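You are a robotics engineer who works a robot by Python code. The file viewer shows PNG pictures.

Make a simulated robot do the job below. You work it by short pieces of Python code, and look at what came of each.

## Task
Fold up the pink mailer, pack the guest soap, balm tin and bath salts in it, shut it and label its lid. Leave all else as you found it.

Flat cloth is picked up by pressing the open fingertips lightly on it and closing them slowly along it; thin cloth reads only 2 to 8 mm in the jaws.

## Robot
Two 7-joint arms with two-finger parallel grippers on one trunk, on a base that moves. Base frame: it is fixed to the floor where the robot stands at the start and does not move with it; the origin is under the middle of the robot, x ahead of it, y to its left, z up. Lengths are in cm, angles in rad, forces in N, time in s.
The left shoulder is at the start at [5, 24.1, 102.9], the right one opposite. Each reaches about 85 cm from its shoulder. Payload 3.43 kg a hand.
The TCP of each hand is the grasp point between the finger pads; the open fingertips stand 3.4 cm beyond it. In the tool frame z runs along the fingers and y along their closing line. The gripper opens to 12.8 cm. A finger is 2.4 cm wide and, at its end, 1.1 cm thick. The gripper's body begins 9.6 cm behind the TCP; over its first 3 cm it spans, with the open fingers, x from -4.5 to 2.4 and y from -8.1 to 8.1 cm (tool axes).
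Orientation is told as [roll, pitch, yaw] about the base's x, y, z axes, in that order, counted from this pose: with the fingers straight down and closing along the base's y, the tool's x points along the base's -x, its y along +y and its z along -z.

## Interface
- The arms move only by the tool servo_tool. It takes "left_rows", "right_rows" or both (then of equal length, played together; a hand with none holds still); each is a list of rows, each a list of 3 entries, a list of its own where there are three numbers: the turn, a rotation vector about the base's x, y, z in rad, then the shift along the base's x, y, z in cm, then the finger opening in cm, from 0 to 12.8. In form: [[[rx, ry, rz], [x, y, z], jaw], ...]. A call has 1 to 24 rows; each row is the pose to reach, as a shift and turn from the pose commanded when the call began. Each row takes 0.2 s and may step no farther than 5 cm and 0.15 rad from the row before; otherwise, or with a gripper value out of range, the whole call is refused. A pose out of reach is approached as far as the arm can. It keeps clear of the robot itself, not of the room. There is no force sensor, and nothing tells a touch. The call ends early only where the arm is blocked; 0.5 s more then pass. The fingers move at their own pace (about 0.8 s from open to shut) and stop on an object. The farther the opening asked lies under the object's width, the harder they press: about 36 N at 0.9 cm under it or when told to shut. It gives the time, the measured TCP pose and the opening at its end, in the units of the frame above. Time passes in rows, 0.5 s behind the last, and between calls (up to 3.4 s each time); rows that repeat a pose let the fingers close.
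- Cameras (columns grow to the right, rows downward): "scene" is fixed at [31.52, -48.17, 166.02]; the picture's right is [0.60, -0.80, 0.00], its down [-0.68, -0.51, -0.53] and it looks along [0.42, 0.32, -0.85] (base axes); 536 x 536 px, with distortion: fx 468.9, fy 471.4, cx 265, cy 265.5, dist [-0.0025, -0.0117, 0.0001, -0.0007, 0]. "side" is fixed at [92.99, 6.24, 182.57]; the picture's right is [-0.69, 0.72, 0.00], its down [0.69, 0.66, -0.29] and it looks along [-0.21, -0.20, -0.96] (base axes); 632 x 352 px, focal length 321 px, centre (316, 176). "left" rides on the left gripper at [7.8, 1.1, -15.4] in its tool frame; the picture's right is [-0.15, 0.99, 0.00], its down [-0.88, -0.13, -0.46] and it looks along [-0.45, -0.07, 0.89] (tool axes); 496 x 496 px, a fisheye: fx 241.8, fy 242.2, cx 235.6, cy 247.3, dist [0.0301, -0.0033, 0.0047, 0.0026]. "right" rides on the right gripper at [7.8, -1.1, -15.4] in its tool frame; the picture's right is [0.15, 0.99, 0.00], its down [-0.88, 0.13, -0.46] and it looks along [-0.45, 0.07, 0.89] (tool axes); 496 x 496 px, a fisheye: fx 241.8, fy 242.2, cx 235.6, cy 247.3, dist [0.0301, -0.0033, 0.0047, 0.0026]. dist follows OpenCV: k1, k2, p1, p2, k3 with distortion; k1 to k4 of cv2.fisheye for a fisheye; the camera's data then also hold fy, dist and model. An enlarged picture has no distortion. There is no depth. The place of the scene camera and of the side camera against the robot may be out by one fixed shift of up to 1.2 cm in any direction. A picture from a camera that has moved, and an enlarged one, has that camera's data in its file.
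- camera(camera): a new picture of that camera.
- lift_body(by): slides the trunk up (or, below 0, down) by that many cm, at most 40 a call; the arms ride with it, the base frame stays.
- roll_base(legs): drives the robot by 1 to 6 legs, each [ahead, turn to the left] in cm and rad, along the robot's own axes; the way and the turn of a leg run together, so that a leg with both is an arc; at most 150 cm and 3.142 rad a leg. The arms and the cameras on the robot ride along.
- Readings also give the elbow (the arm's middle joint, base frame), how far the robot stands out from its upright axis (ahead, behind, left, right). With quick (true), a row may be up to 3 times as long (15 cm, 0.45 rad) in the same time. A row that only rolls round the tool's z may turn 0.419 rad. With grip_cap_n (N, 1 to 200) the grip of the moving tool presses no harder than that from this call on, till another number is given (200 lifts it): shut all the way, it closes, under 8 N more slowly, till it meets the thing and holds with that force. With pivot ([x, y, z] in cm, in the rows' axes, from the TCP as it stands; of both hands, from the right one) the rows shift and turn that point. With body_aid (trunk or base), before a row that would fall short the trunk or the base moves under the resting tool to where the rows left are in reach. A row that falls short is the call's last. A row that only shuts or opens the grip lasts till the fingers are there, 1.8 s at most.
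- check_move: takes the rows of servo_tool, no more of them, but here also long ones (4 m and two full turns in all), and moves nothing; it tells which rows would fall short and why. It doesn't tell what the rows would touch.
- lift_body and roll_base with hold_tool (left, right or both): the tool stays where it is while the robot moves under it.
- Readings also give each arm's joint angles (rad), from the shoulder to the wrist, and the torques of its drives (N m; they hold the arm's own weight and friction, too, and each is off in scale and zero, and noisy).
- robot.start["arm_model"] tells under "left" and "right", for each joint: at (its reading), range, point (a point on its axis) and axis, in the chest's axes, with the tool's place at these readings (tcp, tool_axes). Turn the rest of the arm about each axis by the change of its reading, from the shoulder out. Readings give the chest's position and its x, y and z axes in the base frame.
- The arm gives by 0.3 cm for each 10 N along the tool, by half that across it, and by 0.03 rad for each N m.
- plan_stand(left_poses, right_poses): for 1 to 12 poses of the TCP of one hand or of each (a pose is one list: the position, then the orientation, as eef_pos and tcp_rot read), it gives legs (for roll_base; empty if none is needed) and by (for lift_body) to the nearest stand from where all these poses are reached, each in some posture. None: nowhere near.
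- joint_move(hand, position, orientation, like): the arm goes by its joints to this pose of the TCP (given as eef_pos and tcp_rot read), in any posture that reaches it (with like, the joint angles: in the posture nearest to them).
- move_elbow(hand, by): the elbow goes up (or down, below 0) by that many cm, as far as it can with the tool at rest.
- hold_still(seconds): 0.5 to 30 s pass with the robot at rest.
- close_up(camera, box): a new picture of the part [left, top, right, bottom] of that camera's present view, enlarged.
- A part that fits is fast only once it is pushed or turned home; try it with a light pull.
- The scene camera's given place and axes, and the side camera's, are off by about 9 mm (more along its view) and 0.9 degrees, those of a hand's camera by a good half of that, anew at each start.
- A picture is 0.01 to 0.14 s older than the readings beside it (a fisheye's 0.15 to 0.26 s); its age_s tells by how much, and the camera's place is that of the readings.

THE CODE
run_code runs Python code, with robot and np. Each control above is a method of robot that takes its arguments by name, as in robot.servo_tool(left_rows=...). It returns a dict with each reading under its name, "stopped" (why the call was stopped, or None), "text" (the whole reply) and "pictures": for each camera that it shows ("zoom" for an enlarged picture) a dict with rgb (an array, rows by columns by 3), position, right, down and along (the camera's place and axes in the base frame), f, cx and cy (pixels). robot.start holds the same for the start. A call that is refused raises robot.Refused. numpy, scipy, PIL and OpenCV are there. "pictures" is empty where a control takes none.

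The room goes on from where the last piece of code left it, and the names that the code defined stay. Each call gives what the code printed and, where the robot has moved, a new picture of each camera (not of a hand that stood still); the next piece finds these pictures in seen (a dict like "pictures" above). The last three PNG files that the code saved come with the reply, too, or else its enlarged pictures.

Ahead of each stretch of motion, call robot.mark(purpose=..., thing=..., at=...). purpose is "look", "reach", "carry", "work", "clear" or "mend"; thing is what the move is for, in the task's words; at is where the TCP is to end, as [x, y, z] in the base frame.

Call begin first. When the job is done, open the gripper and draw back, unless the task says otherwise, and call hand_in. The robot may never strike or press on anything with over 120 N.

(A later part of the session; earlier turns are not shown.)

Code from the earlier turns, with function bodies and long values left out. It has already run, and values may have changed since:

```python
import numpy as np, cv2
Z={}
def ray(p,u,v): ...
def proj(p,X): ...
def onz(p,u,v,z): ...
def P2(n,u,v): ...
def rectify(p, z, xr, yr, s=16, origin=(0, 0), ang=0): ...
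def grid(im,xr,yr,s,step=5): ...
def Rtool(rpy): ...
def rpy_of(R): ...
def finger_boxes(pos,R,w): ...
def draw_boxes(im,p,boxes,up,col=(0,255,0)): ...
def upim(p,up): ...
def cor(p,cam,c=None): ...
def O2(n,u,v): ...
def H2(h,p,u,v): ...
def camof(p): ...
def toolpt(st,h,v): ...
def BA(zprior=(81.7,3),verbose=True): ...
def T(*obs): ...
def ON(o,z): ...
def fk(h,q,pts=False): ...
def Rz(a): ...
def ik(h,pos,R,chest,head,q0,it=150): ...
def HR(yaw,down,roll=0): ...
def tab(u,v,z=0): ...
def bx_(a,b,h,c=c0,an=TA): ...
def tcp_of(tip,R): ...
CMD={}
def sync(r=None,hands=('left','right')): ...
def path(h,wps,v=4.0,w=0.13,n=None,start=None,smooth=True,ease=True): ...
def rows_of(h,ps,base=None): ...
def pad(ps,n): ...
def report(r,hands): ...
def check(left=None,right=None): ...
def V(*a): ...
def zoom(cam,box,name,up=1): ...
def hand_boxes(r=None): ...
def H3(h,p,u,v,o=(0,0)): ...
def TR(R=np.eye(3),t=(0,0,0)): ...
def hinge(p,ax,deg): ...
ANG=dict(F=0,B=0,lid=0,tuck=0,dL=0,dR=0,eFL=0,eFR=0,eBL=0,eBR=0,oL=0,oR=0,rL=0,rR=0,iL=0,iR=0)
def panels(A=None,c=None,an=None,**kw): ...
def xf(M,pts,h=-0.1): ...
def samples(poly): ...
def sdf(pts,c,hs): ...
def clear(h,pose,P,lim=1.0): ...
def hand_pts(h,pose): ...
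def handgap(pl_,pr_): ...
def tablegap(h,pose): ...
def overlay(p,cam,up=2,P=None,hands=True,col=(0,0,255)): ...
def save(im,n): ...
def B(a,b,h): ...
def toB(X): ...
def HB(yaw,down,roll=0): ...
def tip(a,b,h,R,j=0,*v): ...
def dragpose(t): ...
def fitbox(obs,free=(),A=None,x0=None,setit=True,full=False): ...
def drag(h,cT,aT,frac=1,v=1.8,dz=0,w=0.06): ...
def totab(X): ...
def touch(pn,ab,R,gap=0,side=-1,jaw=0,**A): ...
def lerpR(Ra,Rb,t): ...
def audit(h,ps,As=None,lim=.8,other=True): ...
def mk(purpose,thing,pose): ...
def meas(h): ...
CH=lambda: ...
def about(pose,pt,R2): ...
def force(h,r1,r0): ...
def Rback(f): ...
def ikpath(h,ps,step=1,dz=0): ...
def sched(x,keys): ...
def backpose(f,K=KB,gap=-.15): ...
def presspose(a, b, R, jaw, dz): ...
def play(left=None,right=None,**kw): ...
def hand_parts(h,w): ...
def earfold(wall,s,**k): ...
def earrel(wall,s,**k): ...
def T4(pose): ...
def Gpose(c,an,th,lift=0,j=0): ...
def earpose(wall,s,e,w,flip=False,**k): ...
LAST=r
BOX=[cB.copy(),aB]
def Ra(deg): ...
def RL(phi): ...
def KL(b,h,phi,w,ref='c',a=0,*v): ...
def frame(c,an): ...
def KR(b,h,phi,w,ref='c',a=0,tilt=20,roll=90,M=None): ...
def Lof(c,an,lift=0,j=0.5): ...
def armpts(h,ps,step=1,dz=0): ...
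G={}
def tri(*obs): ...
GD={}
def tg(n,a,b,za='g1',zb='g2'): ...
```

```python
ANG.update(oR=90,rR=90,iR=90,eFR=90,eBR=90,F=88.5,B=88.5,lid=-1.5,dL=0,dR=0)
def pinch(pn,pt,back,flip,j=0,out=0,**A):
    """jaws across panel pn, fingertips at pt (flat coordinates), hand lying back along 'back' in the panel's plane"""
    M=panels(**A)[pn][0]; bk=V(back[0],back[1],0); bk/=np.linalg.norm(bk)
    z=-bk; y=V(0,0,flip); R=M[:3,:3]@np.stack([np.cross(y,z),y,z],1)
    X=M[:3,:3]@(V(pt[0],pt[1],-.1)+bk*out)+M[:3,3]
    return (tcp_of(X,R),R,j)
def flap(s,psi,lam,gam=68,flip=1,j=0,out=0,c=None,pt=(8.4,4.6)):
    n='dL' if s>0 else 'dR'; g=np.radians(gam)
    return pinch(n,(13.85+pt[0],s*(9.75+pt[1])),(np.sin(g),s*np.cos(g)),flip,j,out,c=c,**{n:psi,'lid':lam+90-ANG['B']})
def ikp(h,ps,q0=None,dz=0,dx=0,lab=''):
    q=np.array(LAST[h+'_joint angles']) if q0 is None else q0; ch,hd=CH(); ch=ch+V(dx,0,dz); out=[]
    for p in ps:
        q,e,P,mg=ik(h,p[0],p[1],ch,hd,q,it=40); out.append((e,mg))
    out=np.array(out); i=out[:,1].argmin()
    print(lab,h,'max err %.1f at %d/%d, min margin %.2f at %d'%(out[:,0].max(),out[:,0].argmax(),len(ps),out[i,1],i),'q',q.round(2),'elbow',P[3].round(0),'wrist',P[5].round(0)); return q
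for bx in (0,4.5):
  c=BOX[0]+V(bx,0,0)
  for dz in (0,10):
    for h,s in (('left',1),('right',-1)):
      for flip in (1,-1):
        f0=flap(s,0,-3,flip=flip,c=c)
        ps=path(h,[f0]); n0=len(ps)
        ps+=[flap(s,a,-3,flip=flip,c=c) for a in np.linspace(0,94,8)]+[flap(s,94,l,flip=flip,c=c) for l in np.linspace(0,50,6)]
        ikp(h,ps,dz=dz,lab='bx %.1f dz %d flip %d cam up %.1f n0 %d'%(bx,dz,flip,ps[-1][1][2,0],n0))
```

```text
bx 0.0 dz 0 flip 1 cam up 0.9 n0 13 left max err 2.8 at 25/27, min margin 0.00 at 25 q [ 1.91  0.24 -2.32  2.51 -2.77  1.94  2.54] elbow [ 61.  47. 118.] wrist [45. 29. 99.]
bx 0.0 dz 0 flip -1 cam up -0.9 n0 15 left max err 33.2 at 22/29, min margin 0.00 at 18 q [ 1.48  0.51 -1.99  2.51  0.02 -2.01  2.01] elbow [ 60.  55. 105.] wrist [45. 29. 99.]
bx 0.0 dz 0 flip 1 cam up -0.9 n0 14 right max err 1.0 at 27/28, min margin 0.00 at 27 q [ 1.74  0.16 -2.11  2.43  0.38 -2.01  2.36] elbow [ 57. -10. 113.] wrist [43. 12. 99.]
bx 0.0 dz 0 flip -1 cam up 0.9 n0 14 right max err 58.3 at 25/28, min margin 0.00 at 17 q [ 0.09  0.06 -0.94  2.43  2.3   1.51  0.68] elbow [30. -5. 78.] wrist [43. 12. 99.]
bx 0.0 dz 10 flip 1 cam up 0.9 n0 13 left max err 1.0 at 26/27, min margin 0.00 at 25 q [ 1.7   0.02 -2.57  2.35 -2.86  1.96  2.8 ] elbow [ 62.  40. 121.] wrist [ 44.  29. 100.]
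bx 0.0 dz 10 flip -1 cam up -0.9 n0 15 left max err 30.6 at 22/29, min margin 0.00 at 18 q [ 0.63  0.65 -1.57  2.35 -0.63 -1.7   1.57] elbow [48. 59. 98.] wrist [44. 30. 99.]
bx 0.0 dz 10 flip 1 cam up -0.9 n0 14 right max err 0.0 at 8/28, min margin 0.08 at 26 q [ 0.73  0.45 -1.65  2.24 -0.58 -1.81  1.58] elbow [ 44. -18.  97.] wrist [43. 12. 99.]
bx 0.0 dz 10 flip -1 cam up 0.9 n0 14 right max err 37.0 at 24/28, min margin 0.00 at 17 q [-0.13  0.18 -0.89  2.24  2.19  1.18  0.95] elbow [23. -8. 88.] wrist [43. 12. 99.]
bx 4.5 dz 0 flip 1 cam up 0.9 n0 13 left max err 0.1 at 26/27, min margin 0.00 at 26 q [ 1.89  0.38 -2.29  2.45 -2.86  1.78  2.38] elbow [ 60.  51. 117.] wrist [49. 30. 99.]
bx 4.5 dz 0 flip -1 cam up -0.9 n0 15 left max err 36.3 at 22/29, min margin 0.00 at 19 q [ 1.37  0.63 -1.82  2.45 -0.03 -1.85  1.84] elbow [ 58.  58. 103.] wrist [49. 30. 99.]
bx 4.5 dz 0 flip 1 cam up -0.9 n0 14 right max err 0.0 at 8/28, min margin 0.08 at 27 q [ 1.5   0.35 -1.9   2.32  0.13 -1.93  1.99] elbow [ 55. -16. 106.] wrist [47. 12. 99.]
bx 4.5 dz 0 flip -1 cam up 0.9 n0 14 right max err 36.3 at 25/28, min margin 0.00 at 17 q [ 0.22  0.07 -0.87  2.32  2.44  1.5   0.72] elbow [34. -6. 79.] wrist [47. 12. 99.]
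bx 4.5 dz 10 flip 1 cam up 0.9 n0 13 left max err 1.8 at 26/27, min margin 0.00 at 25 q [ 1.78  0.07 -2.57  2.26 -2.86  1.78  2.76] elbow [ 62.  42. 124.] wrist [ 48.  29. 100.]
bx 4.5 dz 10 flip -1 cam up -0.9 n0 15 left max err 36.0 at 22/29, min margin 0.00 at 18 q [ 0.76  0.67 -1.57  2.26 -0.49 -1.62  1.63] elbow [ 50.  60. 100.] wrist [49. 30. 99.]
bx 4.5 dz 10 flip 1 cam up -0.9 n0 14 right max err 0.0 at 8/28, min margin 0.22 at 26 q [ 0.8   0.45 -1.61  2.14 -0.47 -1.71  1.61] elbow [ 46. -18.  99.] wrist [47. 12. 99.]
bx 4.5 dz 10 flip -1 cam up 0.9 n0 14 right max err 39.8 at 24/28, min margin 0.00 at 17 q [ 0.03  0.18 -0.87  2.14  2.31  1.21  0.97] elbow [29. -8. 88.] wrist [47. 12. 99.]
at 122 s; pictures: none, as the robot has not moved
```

```python
for gam,lam in ((74,45),):
 for bx in (3,6,8):
  c=BOX[0]+V(bx,-.09*bx,0)
  for dz in (-6,0,6,12):
    for h,s in (('left',1),('right',-1)):
        f0=flap(s,0,-3,gam,c=c)
        ps=path(h,[f0]); n0=len(ps)
        ps+=[flap(s,a,-3,gam,c=c) for a in np.linspace(0,94,8)]+[flap(s,94,l,gam,c=c) for l in np.linspace(0,lam,6)]
        ikp(h,ps,dz=dz,lab='bx %.1f dz %d n0 %d'%(bx,dz,n0))
```

```text
bx 3.0 dz -6 n0 14 left max err 0.0 at 4/28, min margin 0.02 at 27 q [ 2.03  0.59 -1.89  2.49 -2.38  1.63  2.04] elbow [ 57.  57. 114.] wrist [ 49.  29. 105.]
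bx 3.0 dz -6 n0 14 right max err 0.0 at 8/28, min margin 0.14 at 27 q [ 2.01  0.37 -1.84  2.37  0.82 -1.68  2.1 ] elbow [ 53. -16. 115.] wrist [ 48.  12. 105.]
bx 3.0 dz 0 n0 14 left max err 0.0 at 4/28, min margin 0.03 at 27 q [ 1.86  0.55 -2.01  2.48 -2.62  1.68  2.12] elbow [ 59.  56. 116.] wrist [ 49.  29. 105.]
bx 3.0 dz 0 n0 14 right max err 0.0 at 8/28, min margin 0.15 at 27 q [ 1.76  0.36 -1.89  2.36  0.57 -1.77  2.11] elbow [ 55. -16. 114.] wrist [ 48.  12. 105.]
bx 3.0 dz 6 n0 14 left max err 0.0 at 4/28, min margin 0.03 at 27 q [ 1.69  0.51 -2.12  2.42 -2.83  1.7   2.17] elbow [ 60.  55. 117.] wrist [ 49.  29. 105.]
bx 3.0 dz 6 n0 14 right max err 0.0 at 8/28, min margin 0.18 at 27 q [ 1.44  0.4  -1.86  2.31  0.26 -1.83  1.97] elbow [ 55. -17. 110.] wrist [ 48.  12. 105.]
bx 3.0 dz 12 n0 14 left max err 0.7 at 27/28, min margin 0.00 at 27 q [ 1.74  0.3  -2.41  2.31 -2.86  1.64  2.48] elbow [ 61.  49. 124.] wrist [ 49.  29. 105.]
bx 3.0 dz 12 n0 14 right max err 0.0 at 8/28, min margin 0.23 at 27 q [ 1.05  0.45 -1.72  2.21 -0.08 -1.78  1.75] elbow [ 50. -18. 106.] wrist [ 48.  12. 105.]
bx 6.0 dz -6 n0 14 left max err 0.0 at 5/28, min margin 0.11 at 27 q [ 1.98  0.62 -1.87  2.4  -2.43  1.57  1.95] elbow [ 57.  58. 113.] wrist [ 52.  29. 105.]
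bx 6.0 dz -6 n0 14 right max err 112.7 at 26/28, min margin 0.00 at 15 q [ 2.97 -0.4  -0.6   0.03  1.57 -1.93 -3.  ] elbow [ 31.   8. 131.] wrist [ 38.  19. 158.]
bx 6.0 dz 0 n0 14 left max err 0.0 at 1/28, min margin 0.12 at 27 q [ 1.81  0.59 -1.97  2.39 -2.64  1.6   2.02] elbow [ 59.  57. 114.] wrist [ 52.  29. 105.]
bx 6.0 dz 0 n0 14 right max err 0.0 at 8/28, min margin 0.23 at 27 q [ 1.69  0.41 -1.83  2.28  0.51 -1.71  1.98] elbow [ 55. -18. 112.] wrist [ 51.  11. 105.]
bx 6.0 dz 6 n0 14 left max err 0.0 at 1/28, min margin 0.02 at 27 q [ 1.65  0.56 -2.06  2.33 -2.85  1.61  2.07] elbow [ 59.  56. 116.] wrist [ 52.  29. 105.]
bx 6.0 dz 6 n0 14 right max err 0.0 at 0/28, min margin 0.26 at 27 q [ 1.39  0.44 -1.78  2.23  0.23 -1.74  1.87] elbow [ 54. -18. 109.] wrist [ 51.  11. 105.]
bx 6.0 dz 12 n0 14 left max err 1.1 at 27/28, min margin 0.00 at 27 q [ 1.73  0.35 -2.38  2.23 -2.86  1.54  2.4 ] elbow [ 61.  50. 124.] wrist [ 52.  29. 105.]
bx 6.0 dz 12 n0 14 right max err 0.0 at 8/28, min margin 0.32 at 27 q [ 1.06  0.46 -1.67  2.13 -0.05 -1.68  1.72] elbow [ 50. -19. 107.] wrist [ 51.  11. 105.]
bx 8.0 dz -6 n0 14 left max err 99.6 at 26/28, min margin 0.00 at 13 q [ 2.37  0.32 -2.25  2.32 -2.29  1.35 -3.  ] elbow [ 53.  50. 124.] wrist [ 53.  27. 104.]
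bx 8.0 dz -6 n0 14 right max err 117.4 at 27/28, min margin 0.00 at 12 q [ 2.97 -0.4  -0.67  0.03  1.51 -1.57 -3.  ] elbow [ 31.   9. 131.] wrist [ 38.  19. 158.]
bx 8.0 dz 0 n0 14 left max err 0.0 at 4/28, min margin 0.19 at 27 q [ 1.78  0.61 -1.94  2.33 -2.66  1.55  1.96] elbow [ 58.  57. 114.] wrist [ 54.  29. 105.]
bx 8.0 dz 0 n0 14 right max err 118.8 at 26/28, min margin 0.00 at 15 q [ 2.97 -0.4  -0.58  0.03  1.58 -1.99 -3.  ] elbow [ 31.   8. 137.] wrist [ 38.  19. 164.]
bx 8.0 dz 6 n0 14 left max err 0.0 at 26/28, min margin 0.02 at 27 q [ 1.63  0.58 -2.02  2.27 -2.85  1.55  2.02] elbow [ 59.  57. 116.] wrist [ 54.  29. 105.]
bx 8.0 dz 6 n0 14 right max err 0.0 at 8/28, min margin 0.30 at 14 q [ 1.36  0.45 -1.74  2.17  0.23 -1.69  1.81] elbow [ 53. -19. 109.] wrist [ 53.  11. 105.]
bx 8.0 dz 12 n0 14 left max err 1.4 at 27/28, min margin 0.00 at 27 q [ 1.72  0.39 -2.35  2.18 -2.86  1.48  2.34] elbow [ 61.  51. 124.] wrist [ 54.  29. 105.]
bx 8.0 dz 12 n0 14 right max err 0.0 at 8/28, min margin 0.38 at 27 q [ 1.06  0.46 -1.64  2.08 -0.03 -1.62  1.69] elbow [ 50. -19. 107.] wrist [ 53.  11. 105.]
at 122 s; pictures: none, as the robot has not moved
```

```python
def tipW(X,az,down,j,*v,roll=0): R=HR(az,down,roll); return (tcp_of(V(*X),R),R,j)+v
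def sh(p,d,j=None,*v): return (p[0]+V(*d),p[1],p[2] if j is None else j)+v
D=V(4.7,-1.7,0); cl,cr=CMD['left'],CMD['right']; mR=meas('right')
Rn=(V(cr[0][0],cr[0][1],mR[0][2]),cr[1],.5); Ln2=(cl[0],cl[1],.5)
pL=[Ln2,Ln2]; pR=[sh(cr,(0,0,.7)),Rn]
for s,z in ((.1,.2),(.32,.25),(.6,.25),(.85,.2),(1,0)):
    pL.append(sh(Ln2,D*s+V(0,0,z))); pR.append(sh(Rn,D*s+V(0,0,z)))
pL.append(sh(pL[-1],(0,0,0),2.0)); pR.append(sh(pR[-1],(0,0,0),2.0))
pL1,pR1=pL,pR
c_old=BOX[0].copy(); BOX[0]=c_old+D+V(0,.08,0)
SOAP=V(75.1,-49.9,83.2); AZS=-66.3
fpre=flap(1,0,-3,74,j=3.2,out=5.2)
L0=pL1[-1]; Rm=lerpR(L0[1],fpre[1],.35); Rm2=lerpR(L0[1],fpre[1],.75)
pL2=path('left',[sh(L0,(0,0,7.3),None,3.0),tip(.3,13.5,15.5,Rm,2.6),tip(3.3,15.8,20.6,Rm2,3.2),fpre],start=L0)
R0_=pR1[-1]; spre=tipW(SOAP+V(-.3,.8,6.5),AZS,65,7.0)
pR2=path('right',[sh(R0_,(0,0,8.3),None,3.0),tipW((74,-12,95),-25,74,4),tipW((74.5,-40,95),-56,67,7),spre],start=R0_,v=4.6)
print(len(pL2),len(pR2))
audit('left',pL2[2:],lim=1.8,other=False); audit('right',pR2[:6],lim=1.5,other=False)
q=ikp('right',pR1+pR2+[tipW(SOAP,AZS,65,7)]); ikp('left',pL1+pL2)
```

```text
16 19
0 [-0.  10.5  8.5] [(1.35, 'tip-', 'oL'), (1.35, 'tip-', 'rL'), (1.42, 'tip+', 'iL'), (1.42, 'tip+', 'rL')]  
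1 [-0.  10.7 10.4] []  
2 [ 0.  11.5 12.2] []  
3 [ 0.1 12.5 13.7] []  
4 [ 0.2 13.3 15.1] []  
5 [ 0.5 13.9 16.4] []  
6 [ 0.9 14.5 17.8] []  
7 [ 1.4 15.  19. ] []  
8 [ 2.2 15.5 20. ] []  
9 [ 3.  15.8 20.6] []  
10 [ 4.  15.8 20.6] []  
11 [ 5.4 15.9 20.5] []  
12 [ 7.  15.8 20.4] []  
13 [ 7.8 15.8 20.2] []  
0 [  0.  -10.4   2.2] [(0.48, 'fing-', 'oR'), (0.48, 'fing-', 'rR'), (0.48, 'tip-', 'oR'), (0.52, 'tip-', 'rR')]  
1 [  0.  -10.4   5.2] [(0.48, 'tip-', 'oR'), (0.48, 'tip-', 'rR'), (0.67, 'tip+', 'iR'), (0.67, 'tip+', 'rR')]  
2 [  0.  -10.4   7.5] [(0.73, 'tip-', 'oR'), (0.74, 'tip-', 'rR'), (0.87, 'tip+', 'iR'), (0.88, 'tip+', 'rR')]  
3 [  0.  -10.5   9.1] []  
4 [  0.1 -12.5  10.3] []  
5 [  0.1 -16.5  11.3] []  
 right max err 0.0 at 24/28, min margin 0.37 at 19 q [ 1.47  1.04 -1.43  0.94  1.14 -1.34  1.  ] elbow [ 42. -32. 107.] wrist [ 71. -39. 108.]
 left max err 0.0 at 6/24, min margin 0.21 at 23 q [ 1.95  0.31 -1.72  0.61 -1.05  1.8  -1.18] elbow [ 60.  49. 120.] wrist [ 87.  39. 128.]
at 122 s; pictures: none, as the robot has not moved
```

```python
mk('carry','pink mailer',pL1[-1])
r=play(left=pL1,right=pR1)
zoom('left',[410,155,445,262],'zl3c'); zoom('right',[380,200,480,320],'zr'); zoom('left',[190,105,300,250],'zl')
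save(np.hstack([upim(Z[n],2)[:,300:700] for n in ('zl3b','zl3c')]),'a'); save(upim(Z['zr'],2),'b'); save(upim(Z['zl'],2),'c')
```

```text
t 124.0 rows 8
left tcp [75.67 27.58 86.32] dev [ 0.03  0.02 -0.25] rotdev [ 0.  -0.2  0.1] w 2.0 q [ 1.54  0.6  -1.55  1.86 -1.93  1.48  1.28] tq [10.93  1.53  4.46 -0.24 -0.4  -0.25  0.04]
right tcp [74.54  6.7  86.16] dev [ 0.07 -0.01  0.05] rotdev [ 0.   0.1 -0.1] w 2.01 q [ 1.82  0.41 -1.9   1.61  1.63 -1.27  1.17] tq [13.87 -0.31  5.26 -0.39  0.   -0.11 -0.12]
at 124 s; pictures: scene, right, left, side, a.png, b.png, c.png
```

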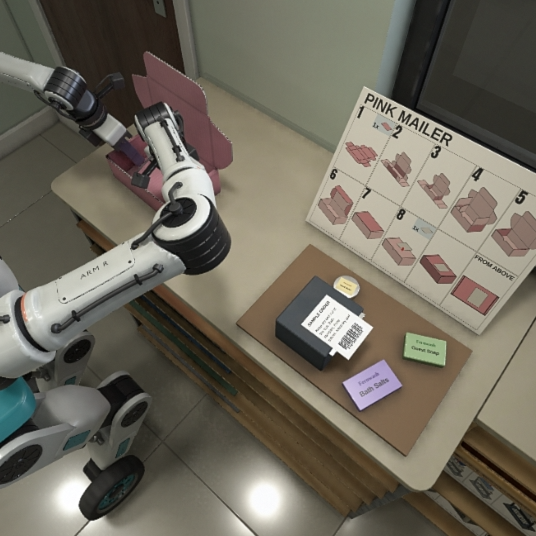

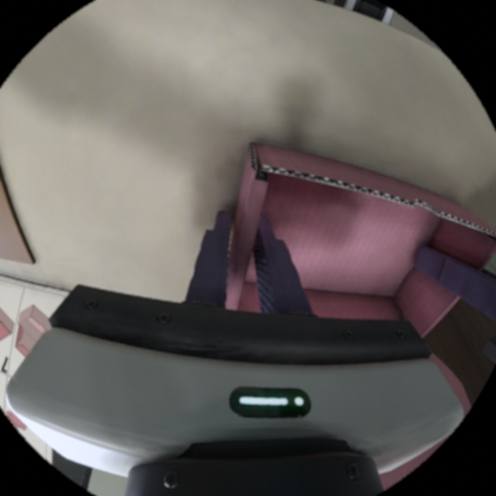

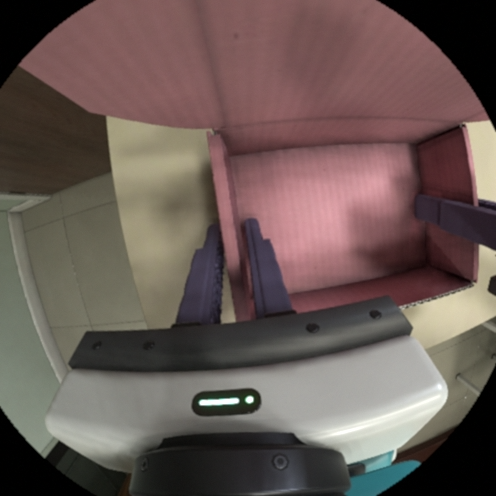

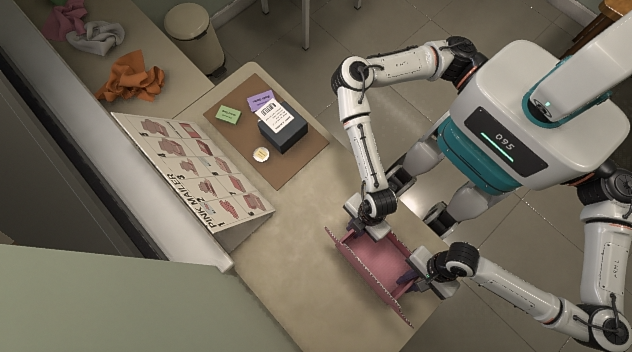

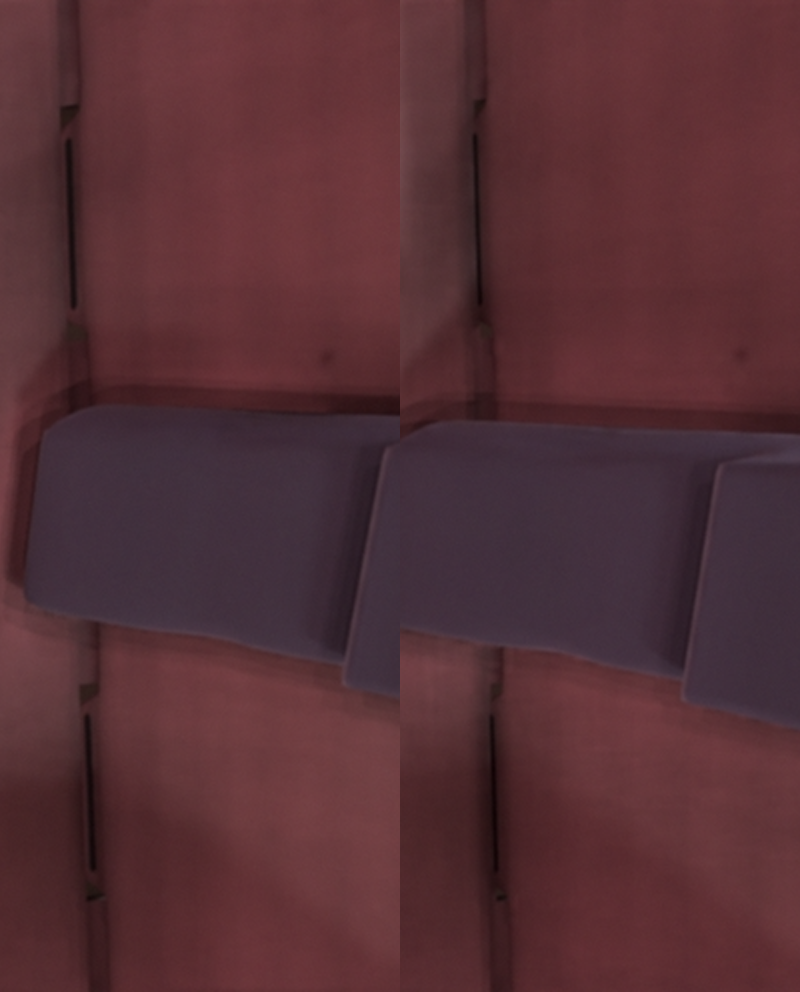

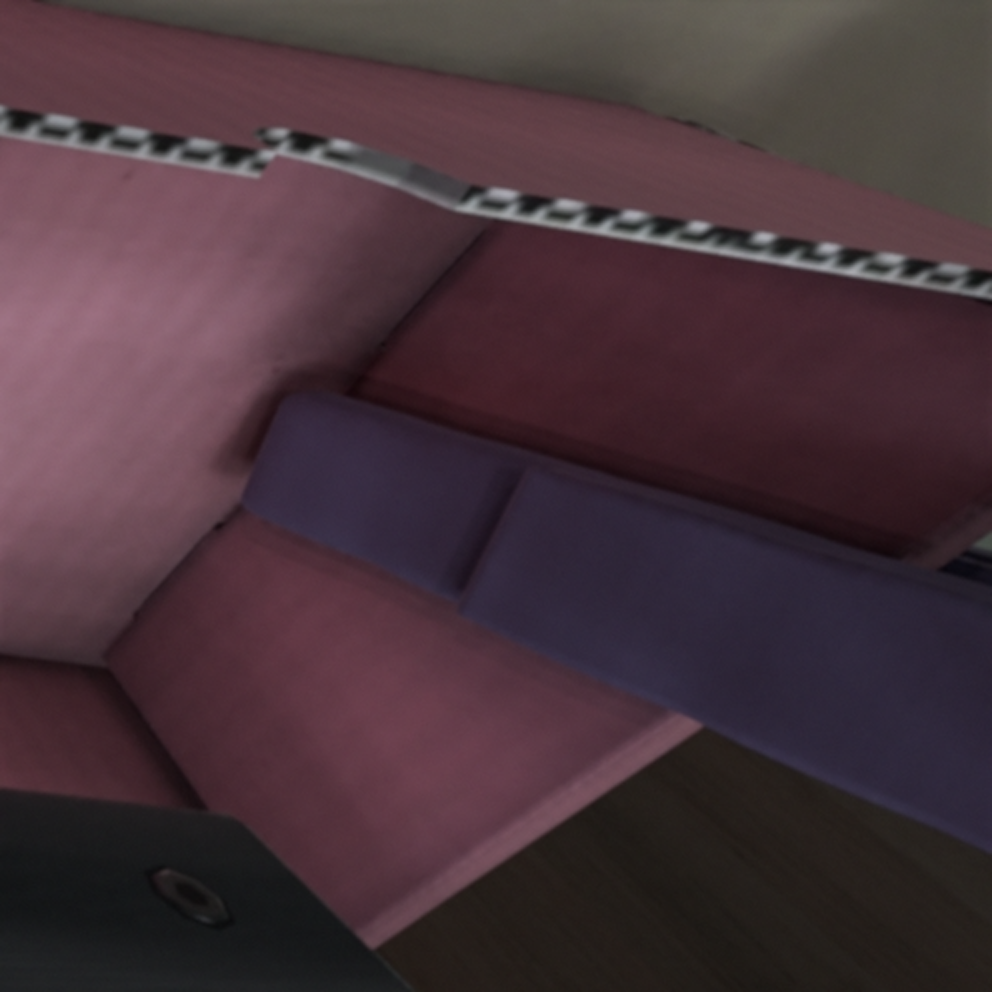

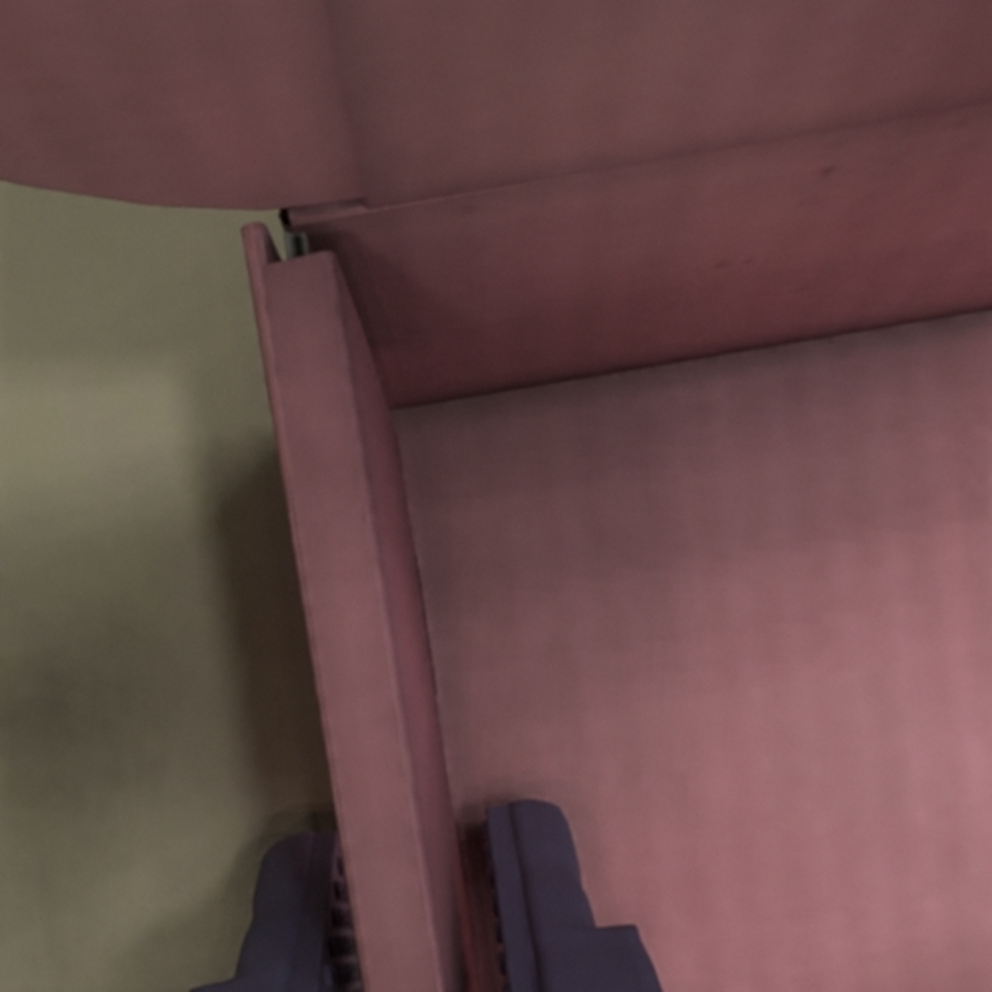

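```python
mk('reach','guest soap',spre)
r=play(left=pL2,right=pR2)
zoom('scene',[85,40,255,220],'zc'); zoom('side',[310,210,440,340],'zs'); zoom('right',[150,110,350,310],'zr'); zoom('left',[130,120,360,350],'zl')
save(overlay(Z['zc'],'scene',2),'a'); save(overlay(Z['zs'],'side',2),'b'); save(overlay(Z['zl'],'left',2),'c')
```

```text
t 128.3 rows 19
left tcp [ 85.25  32.93 105.74] dev [-0.02 -0.06 -0.03] rotdev [0.  0.1 0.1] w 3.2 q [ 1.83  0.3  -1.3   0.62 -1.41  1.92 -1.13] tq [14.17  0.88  1.89  0.13  0.31 -0.27  0.03]
right tcp [ 74.2  -47.61  92.74] dev [-0.02  0.17 -0.04] rotdev [0.1 0.  0. ] w 6.97 q [ 1.94  1.03 -2.04  0.99  1.44 -1.31  1.03] tq [11.55 -4.    4.31 -0.13 -0.33  0.23 -0.04]
at 128 s; pictures: scene, right, left, side, a.png, b.png, c.png
```

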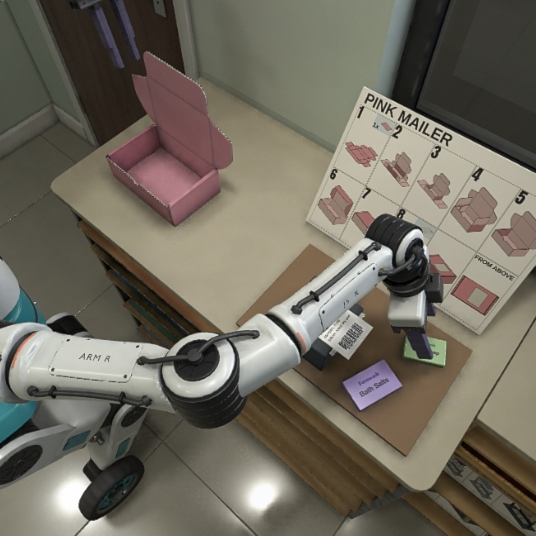

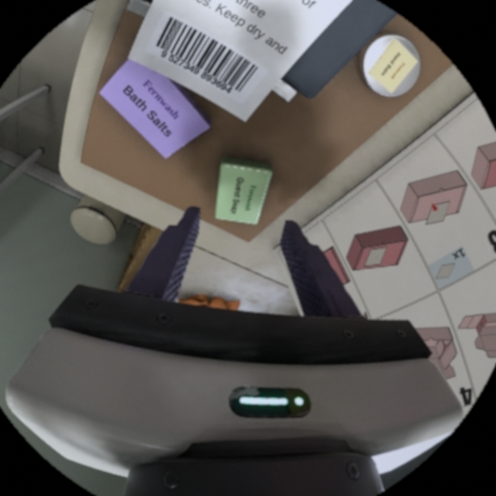

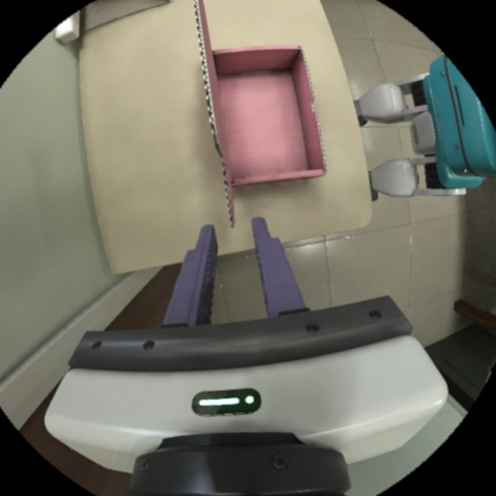

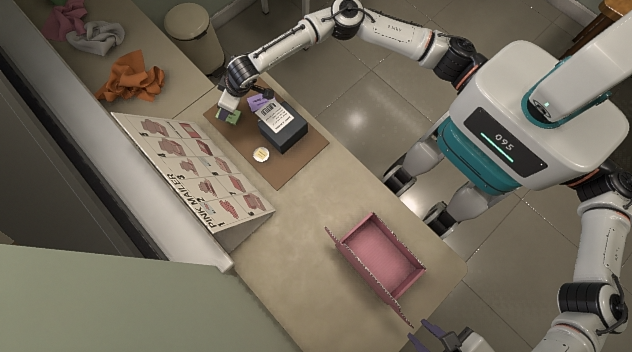

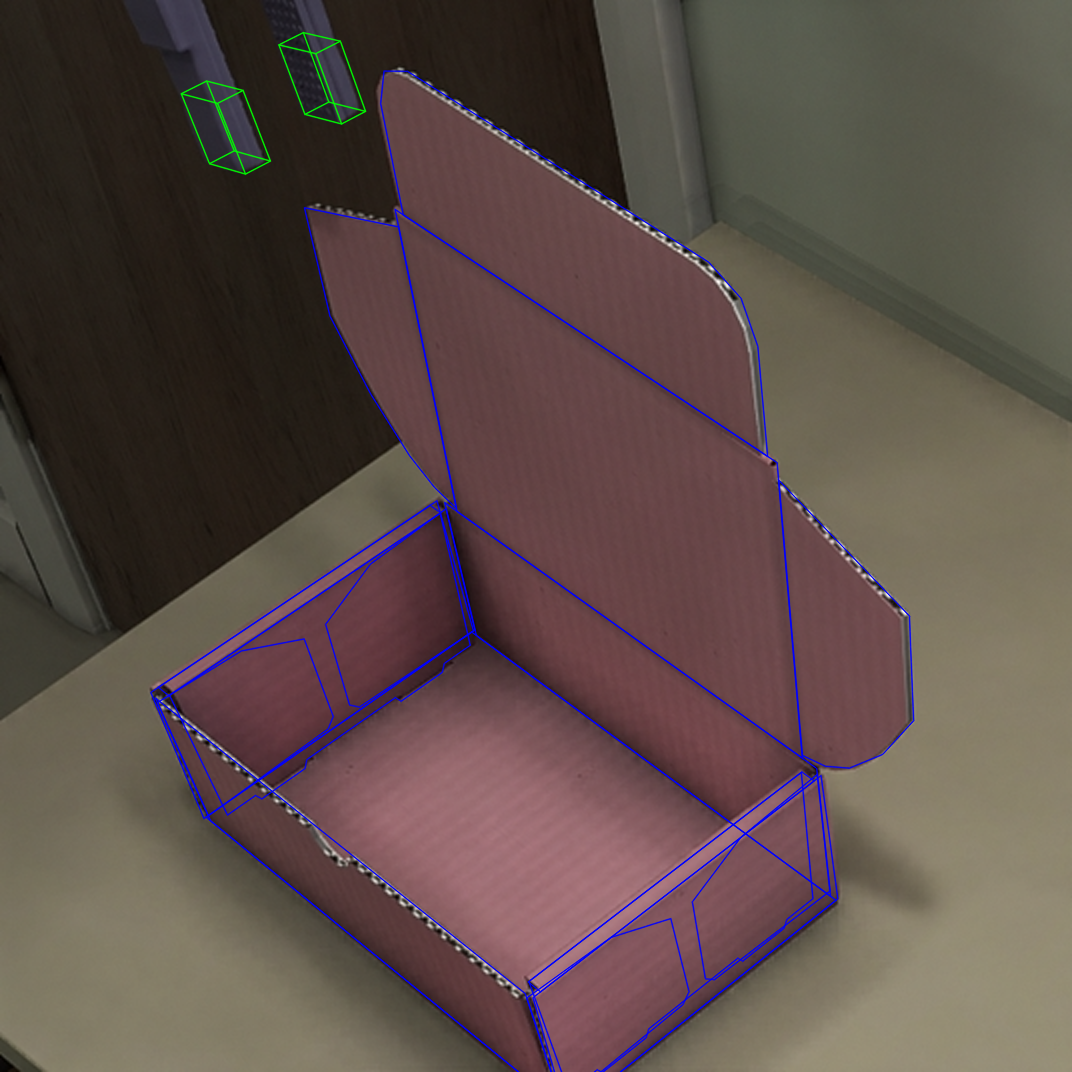

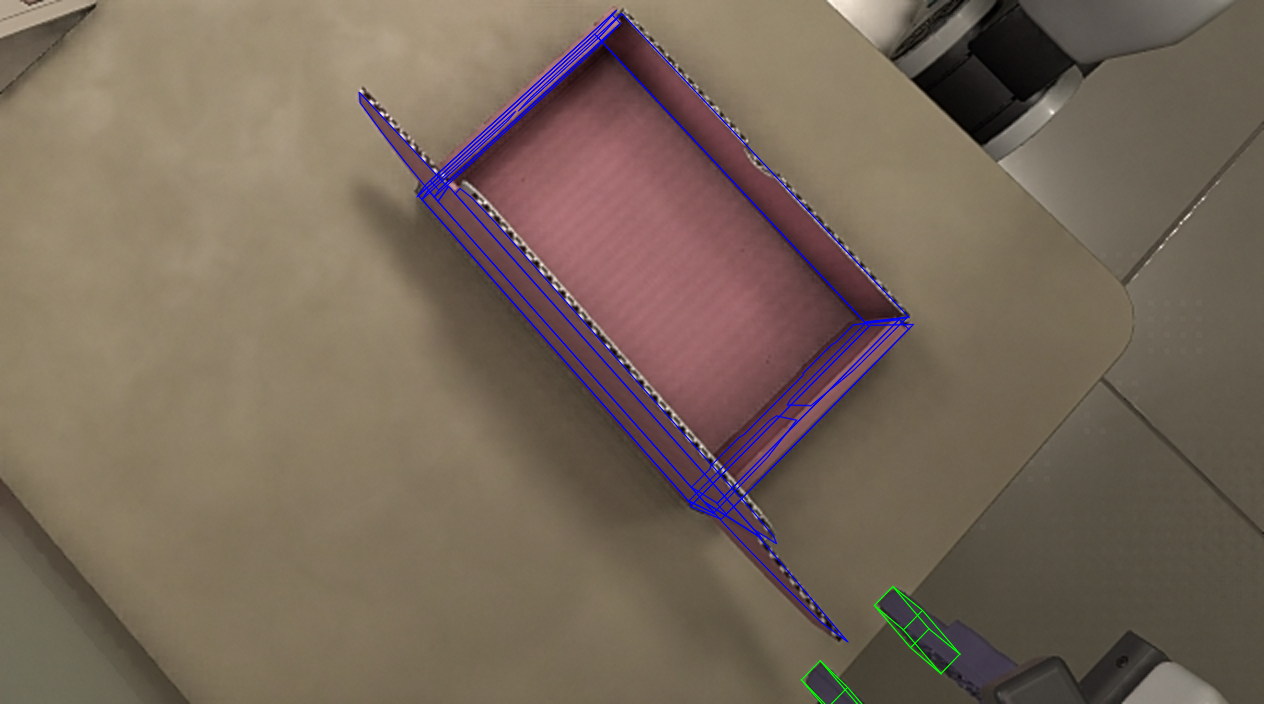

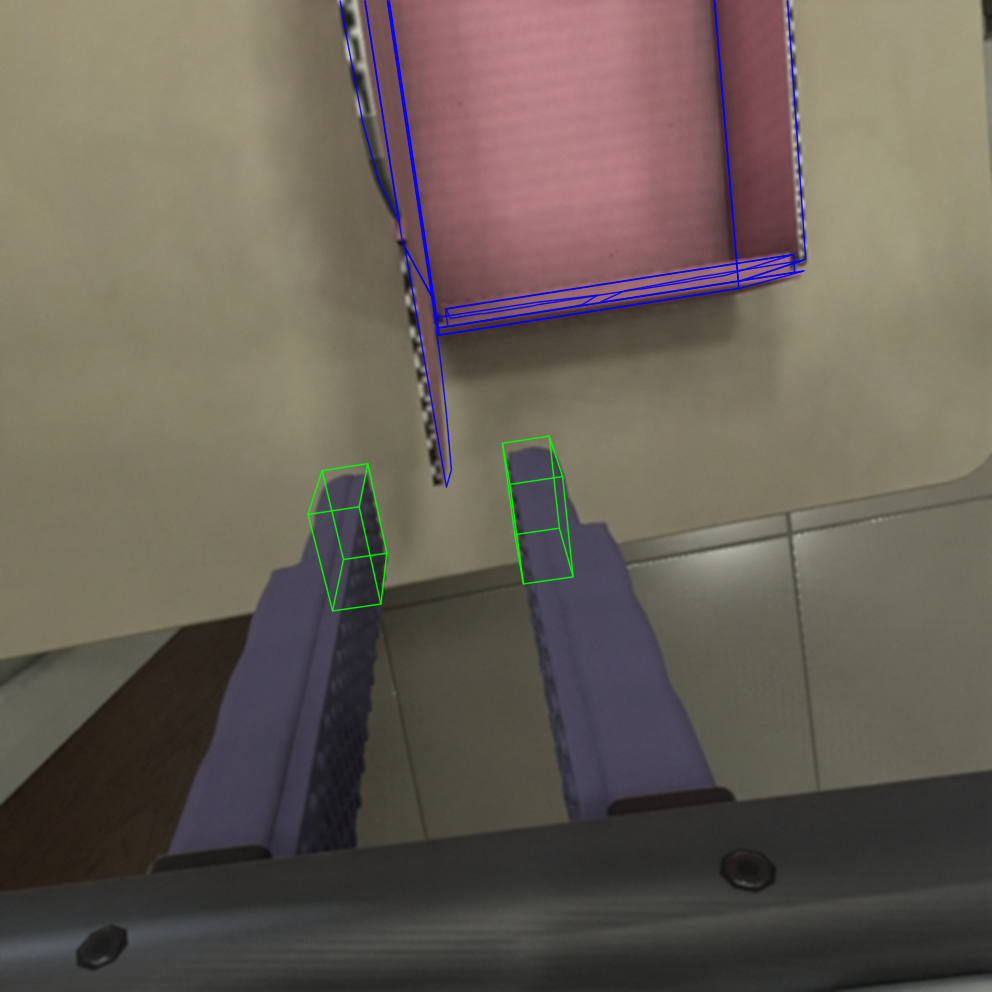

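```python
def mark_pts(p,cam,pts,up=2):
    im=upim(p,up); q=cor(p,cam)
    for X in pts:
        u,v=(proj(q,np.array([X]))[0]+.5)*up-.5
        if abs(u)<5000 and abs(v)<5000: cv2.drawMarker(im,(int(round(u)),int(round(v))),(255,0,0),cv2.MARKER_CROSS,14,1)
    return im
zoom('right',[90,20,430,250],'zr')
save(mark_pts(Z['zr'],'right',list(GD.values())),'a')
zoom('left',[212,45,302,85],'zl2'); save(upim(Z['zl2'],2),'b')
zoom('scene',[122,138,166,172],'zc2'); save(upim(Z['zc2'],2),'c')
```

```text
at 128 s; pictures: b.png, zc2.png, c.png
```

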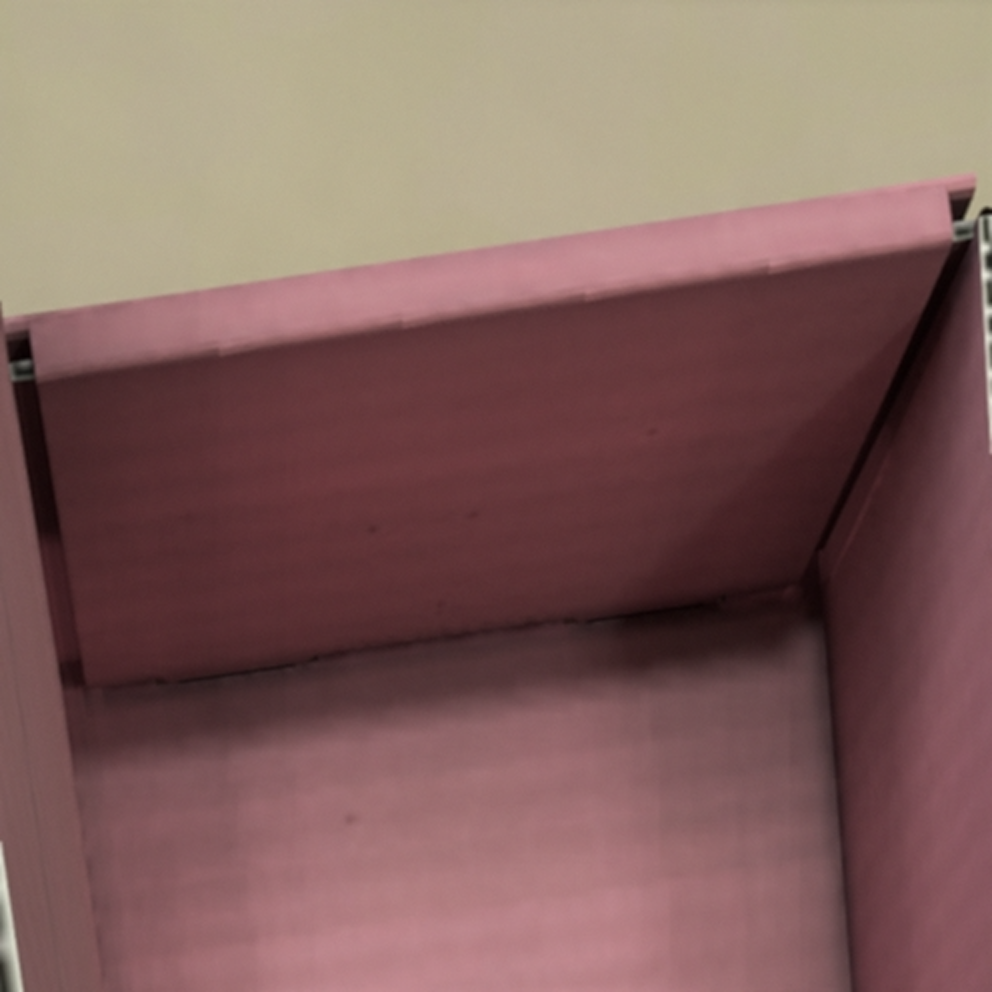

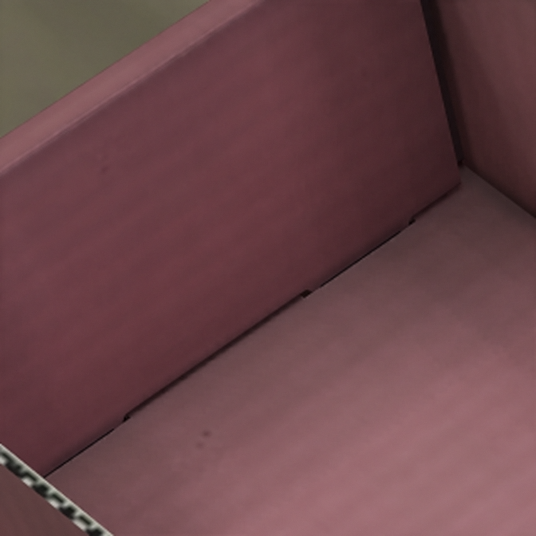

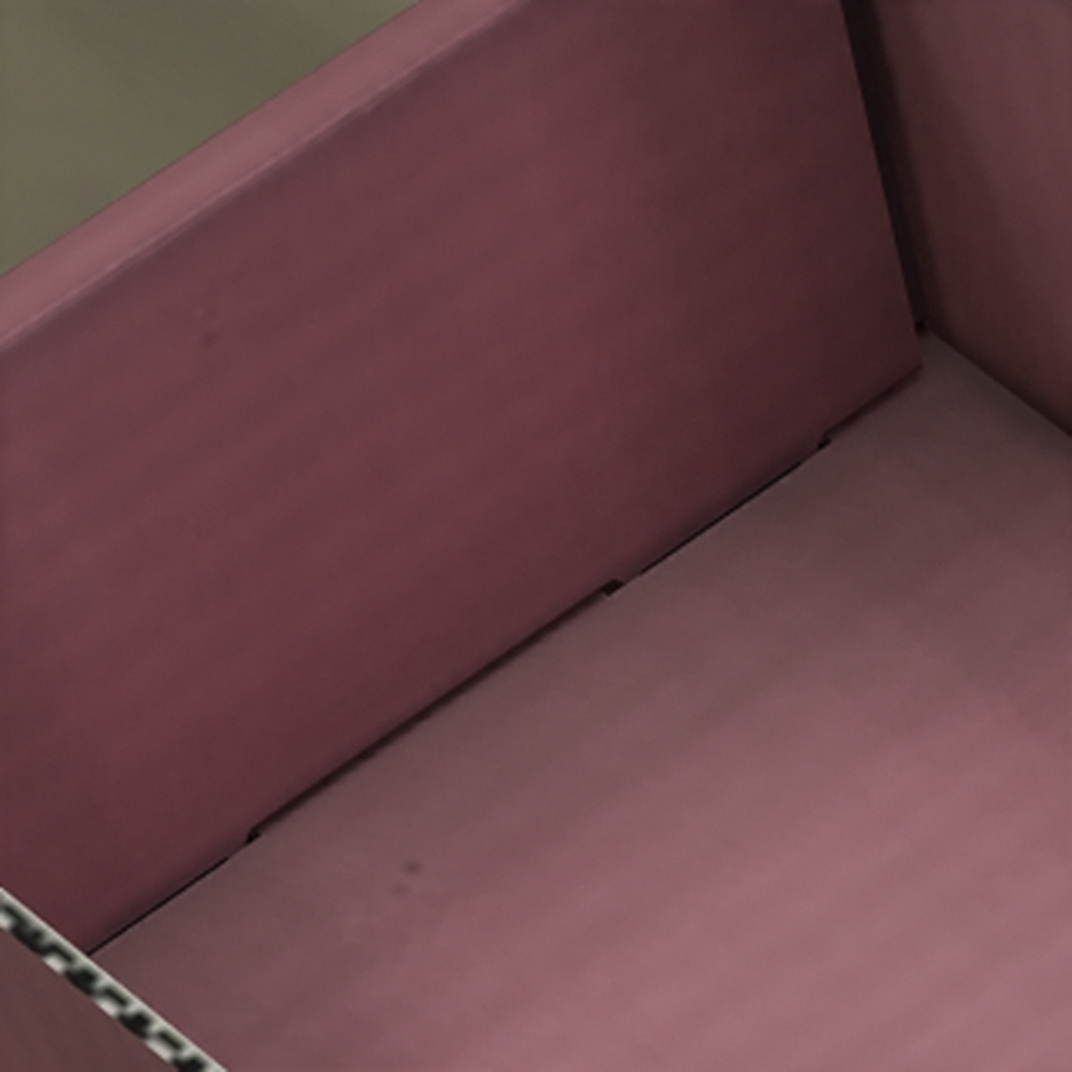

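```python
save(mark_pts(Z['zr'],'right',list(GD.values())),'a')
```

```text
at 128 s; pictures: a.png
```

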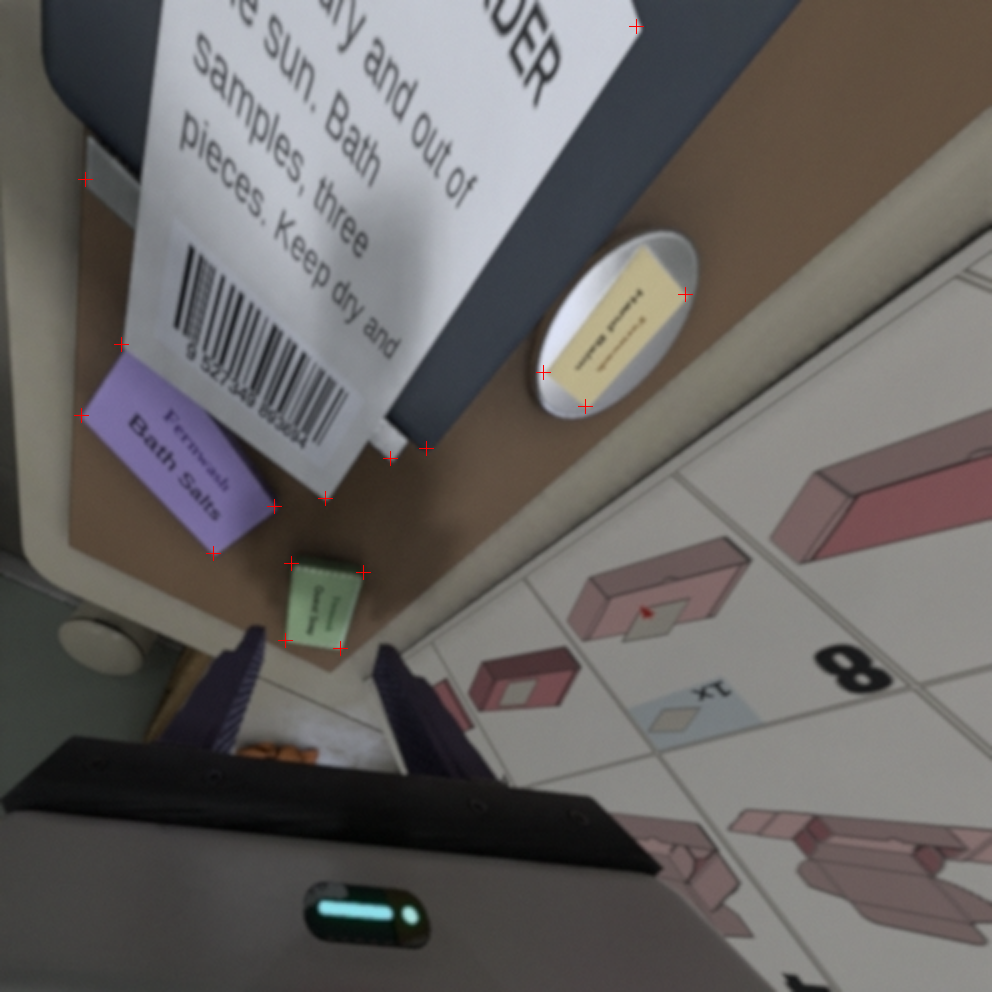

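```python
u=V(np.cos(np.radians(AZS)),np.sin(np.radians(AZS)),0)
sg=tipW(SOAP+.3*u,AZS,65,7.0)
pR=path('right',[sg],v=2.2); pR+= [sh(sg,(0,0,0),4.35)]
fg=flap(1,0,-3.3,74,j=3.2)
pL=path('left',[fg],n=len(pR)-1); pL+=[sh(fg,(0,0,0),0)]
mk('reach','guest soap',sg); rb=LAST
r=play(left=pL,right=pR)
print(force('right',r,rb),force('left',r,rb))
# plan the carry
az0=np.degrees(BOX[1])
def place(a,b,h,az,down,j,*v): return tipW(B(a,b,h),az0+az,down,j,*v)
sp=place(2.3+.3,.9,.72,0,65,4.35)
W=[sh(sg,(0.2,1,7),4.35,3.2),tipW((76.5,-41,94.3),-56,65,4.35),tipW((75,-8,94.5),-20,65,4.35),place(1.2,-1.5,10.3,0,65,4.35),place(2.5,.9,5.5,0,65,4.35,3),sp+(1.7,)]
pC=path('right',W,v=4.6); print(len(pC))
audit('right',pC[-9:],lim=2.0); ikp('right',pC)
```

```text
t 130.1 rows 5
left tcp [ 84.88  31.63 100.63] dev [-0.07  0.05 -0.15] rotdev [-0.1 -0.3  0.2] w 0.19 q [ 1.72  0.38 -1.3   0.81 -1.41  1.81 -1.04] tq [14.73  1.33  2.64  0.46  0.35 -0.36  0.06]
right tcp [ 74.52 -48.73  86.34] dev [-0.12  0.13  0.06] rotdev [-0.  -0.1  0. ] w 4.92 q [ 1.8   1.01 -2.06  0.93  1.47 -1.16  1.04] tq [ 9.68 -2.95  3.06  0.43  0.45  0.56  0.03]
[ 2.24 -0.55 -6.4 ] [0.22 0.05 1.61]
25
0 [ 0.7 -8.  11.4] []  
1 [ 0.9 -4.3 11. ] []  
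2 [ 1.2 -1.7 10.4] []  
3 [ 1.8 -0.1  8.7] []  
4 [2.5 0.9 6. ] []  
5 [2.5 0.9 4.1] []  
6 [2.6 0.9 2.5] []  
7 [2.6 0.9 1.2] [(0.74, 'tip+', 'base'), (0.74, 'tip-', 'base')] (0.93, 'tip+') 
8 [2.6 0.9 0.7] [(0.26, 'tip+', 'base'), (0.26, 'tip-', 'base')] (0.44, 'tip+') 
 right max err 0.0 at 20/25, min margin 0.41 at 8 q [ 1.61  0.15 -1.67  1.55  1.18 -1.41  1.44] elbow [ 57. -10. 110.] wrist [ 67.  19. 107.]
at 130 s; pictures: scene, right, left, side
```

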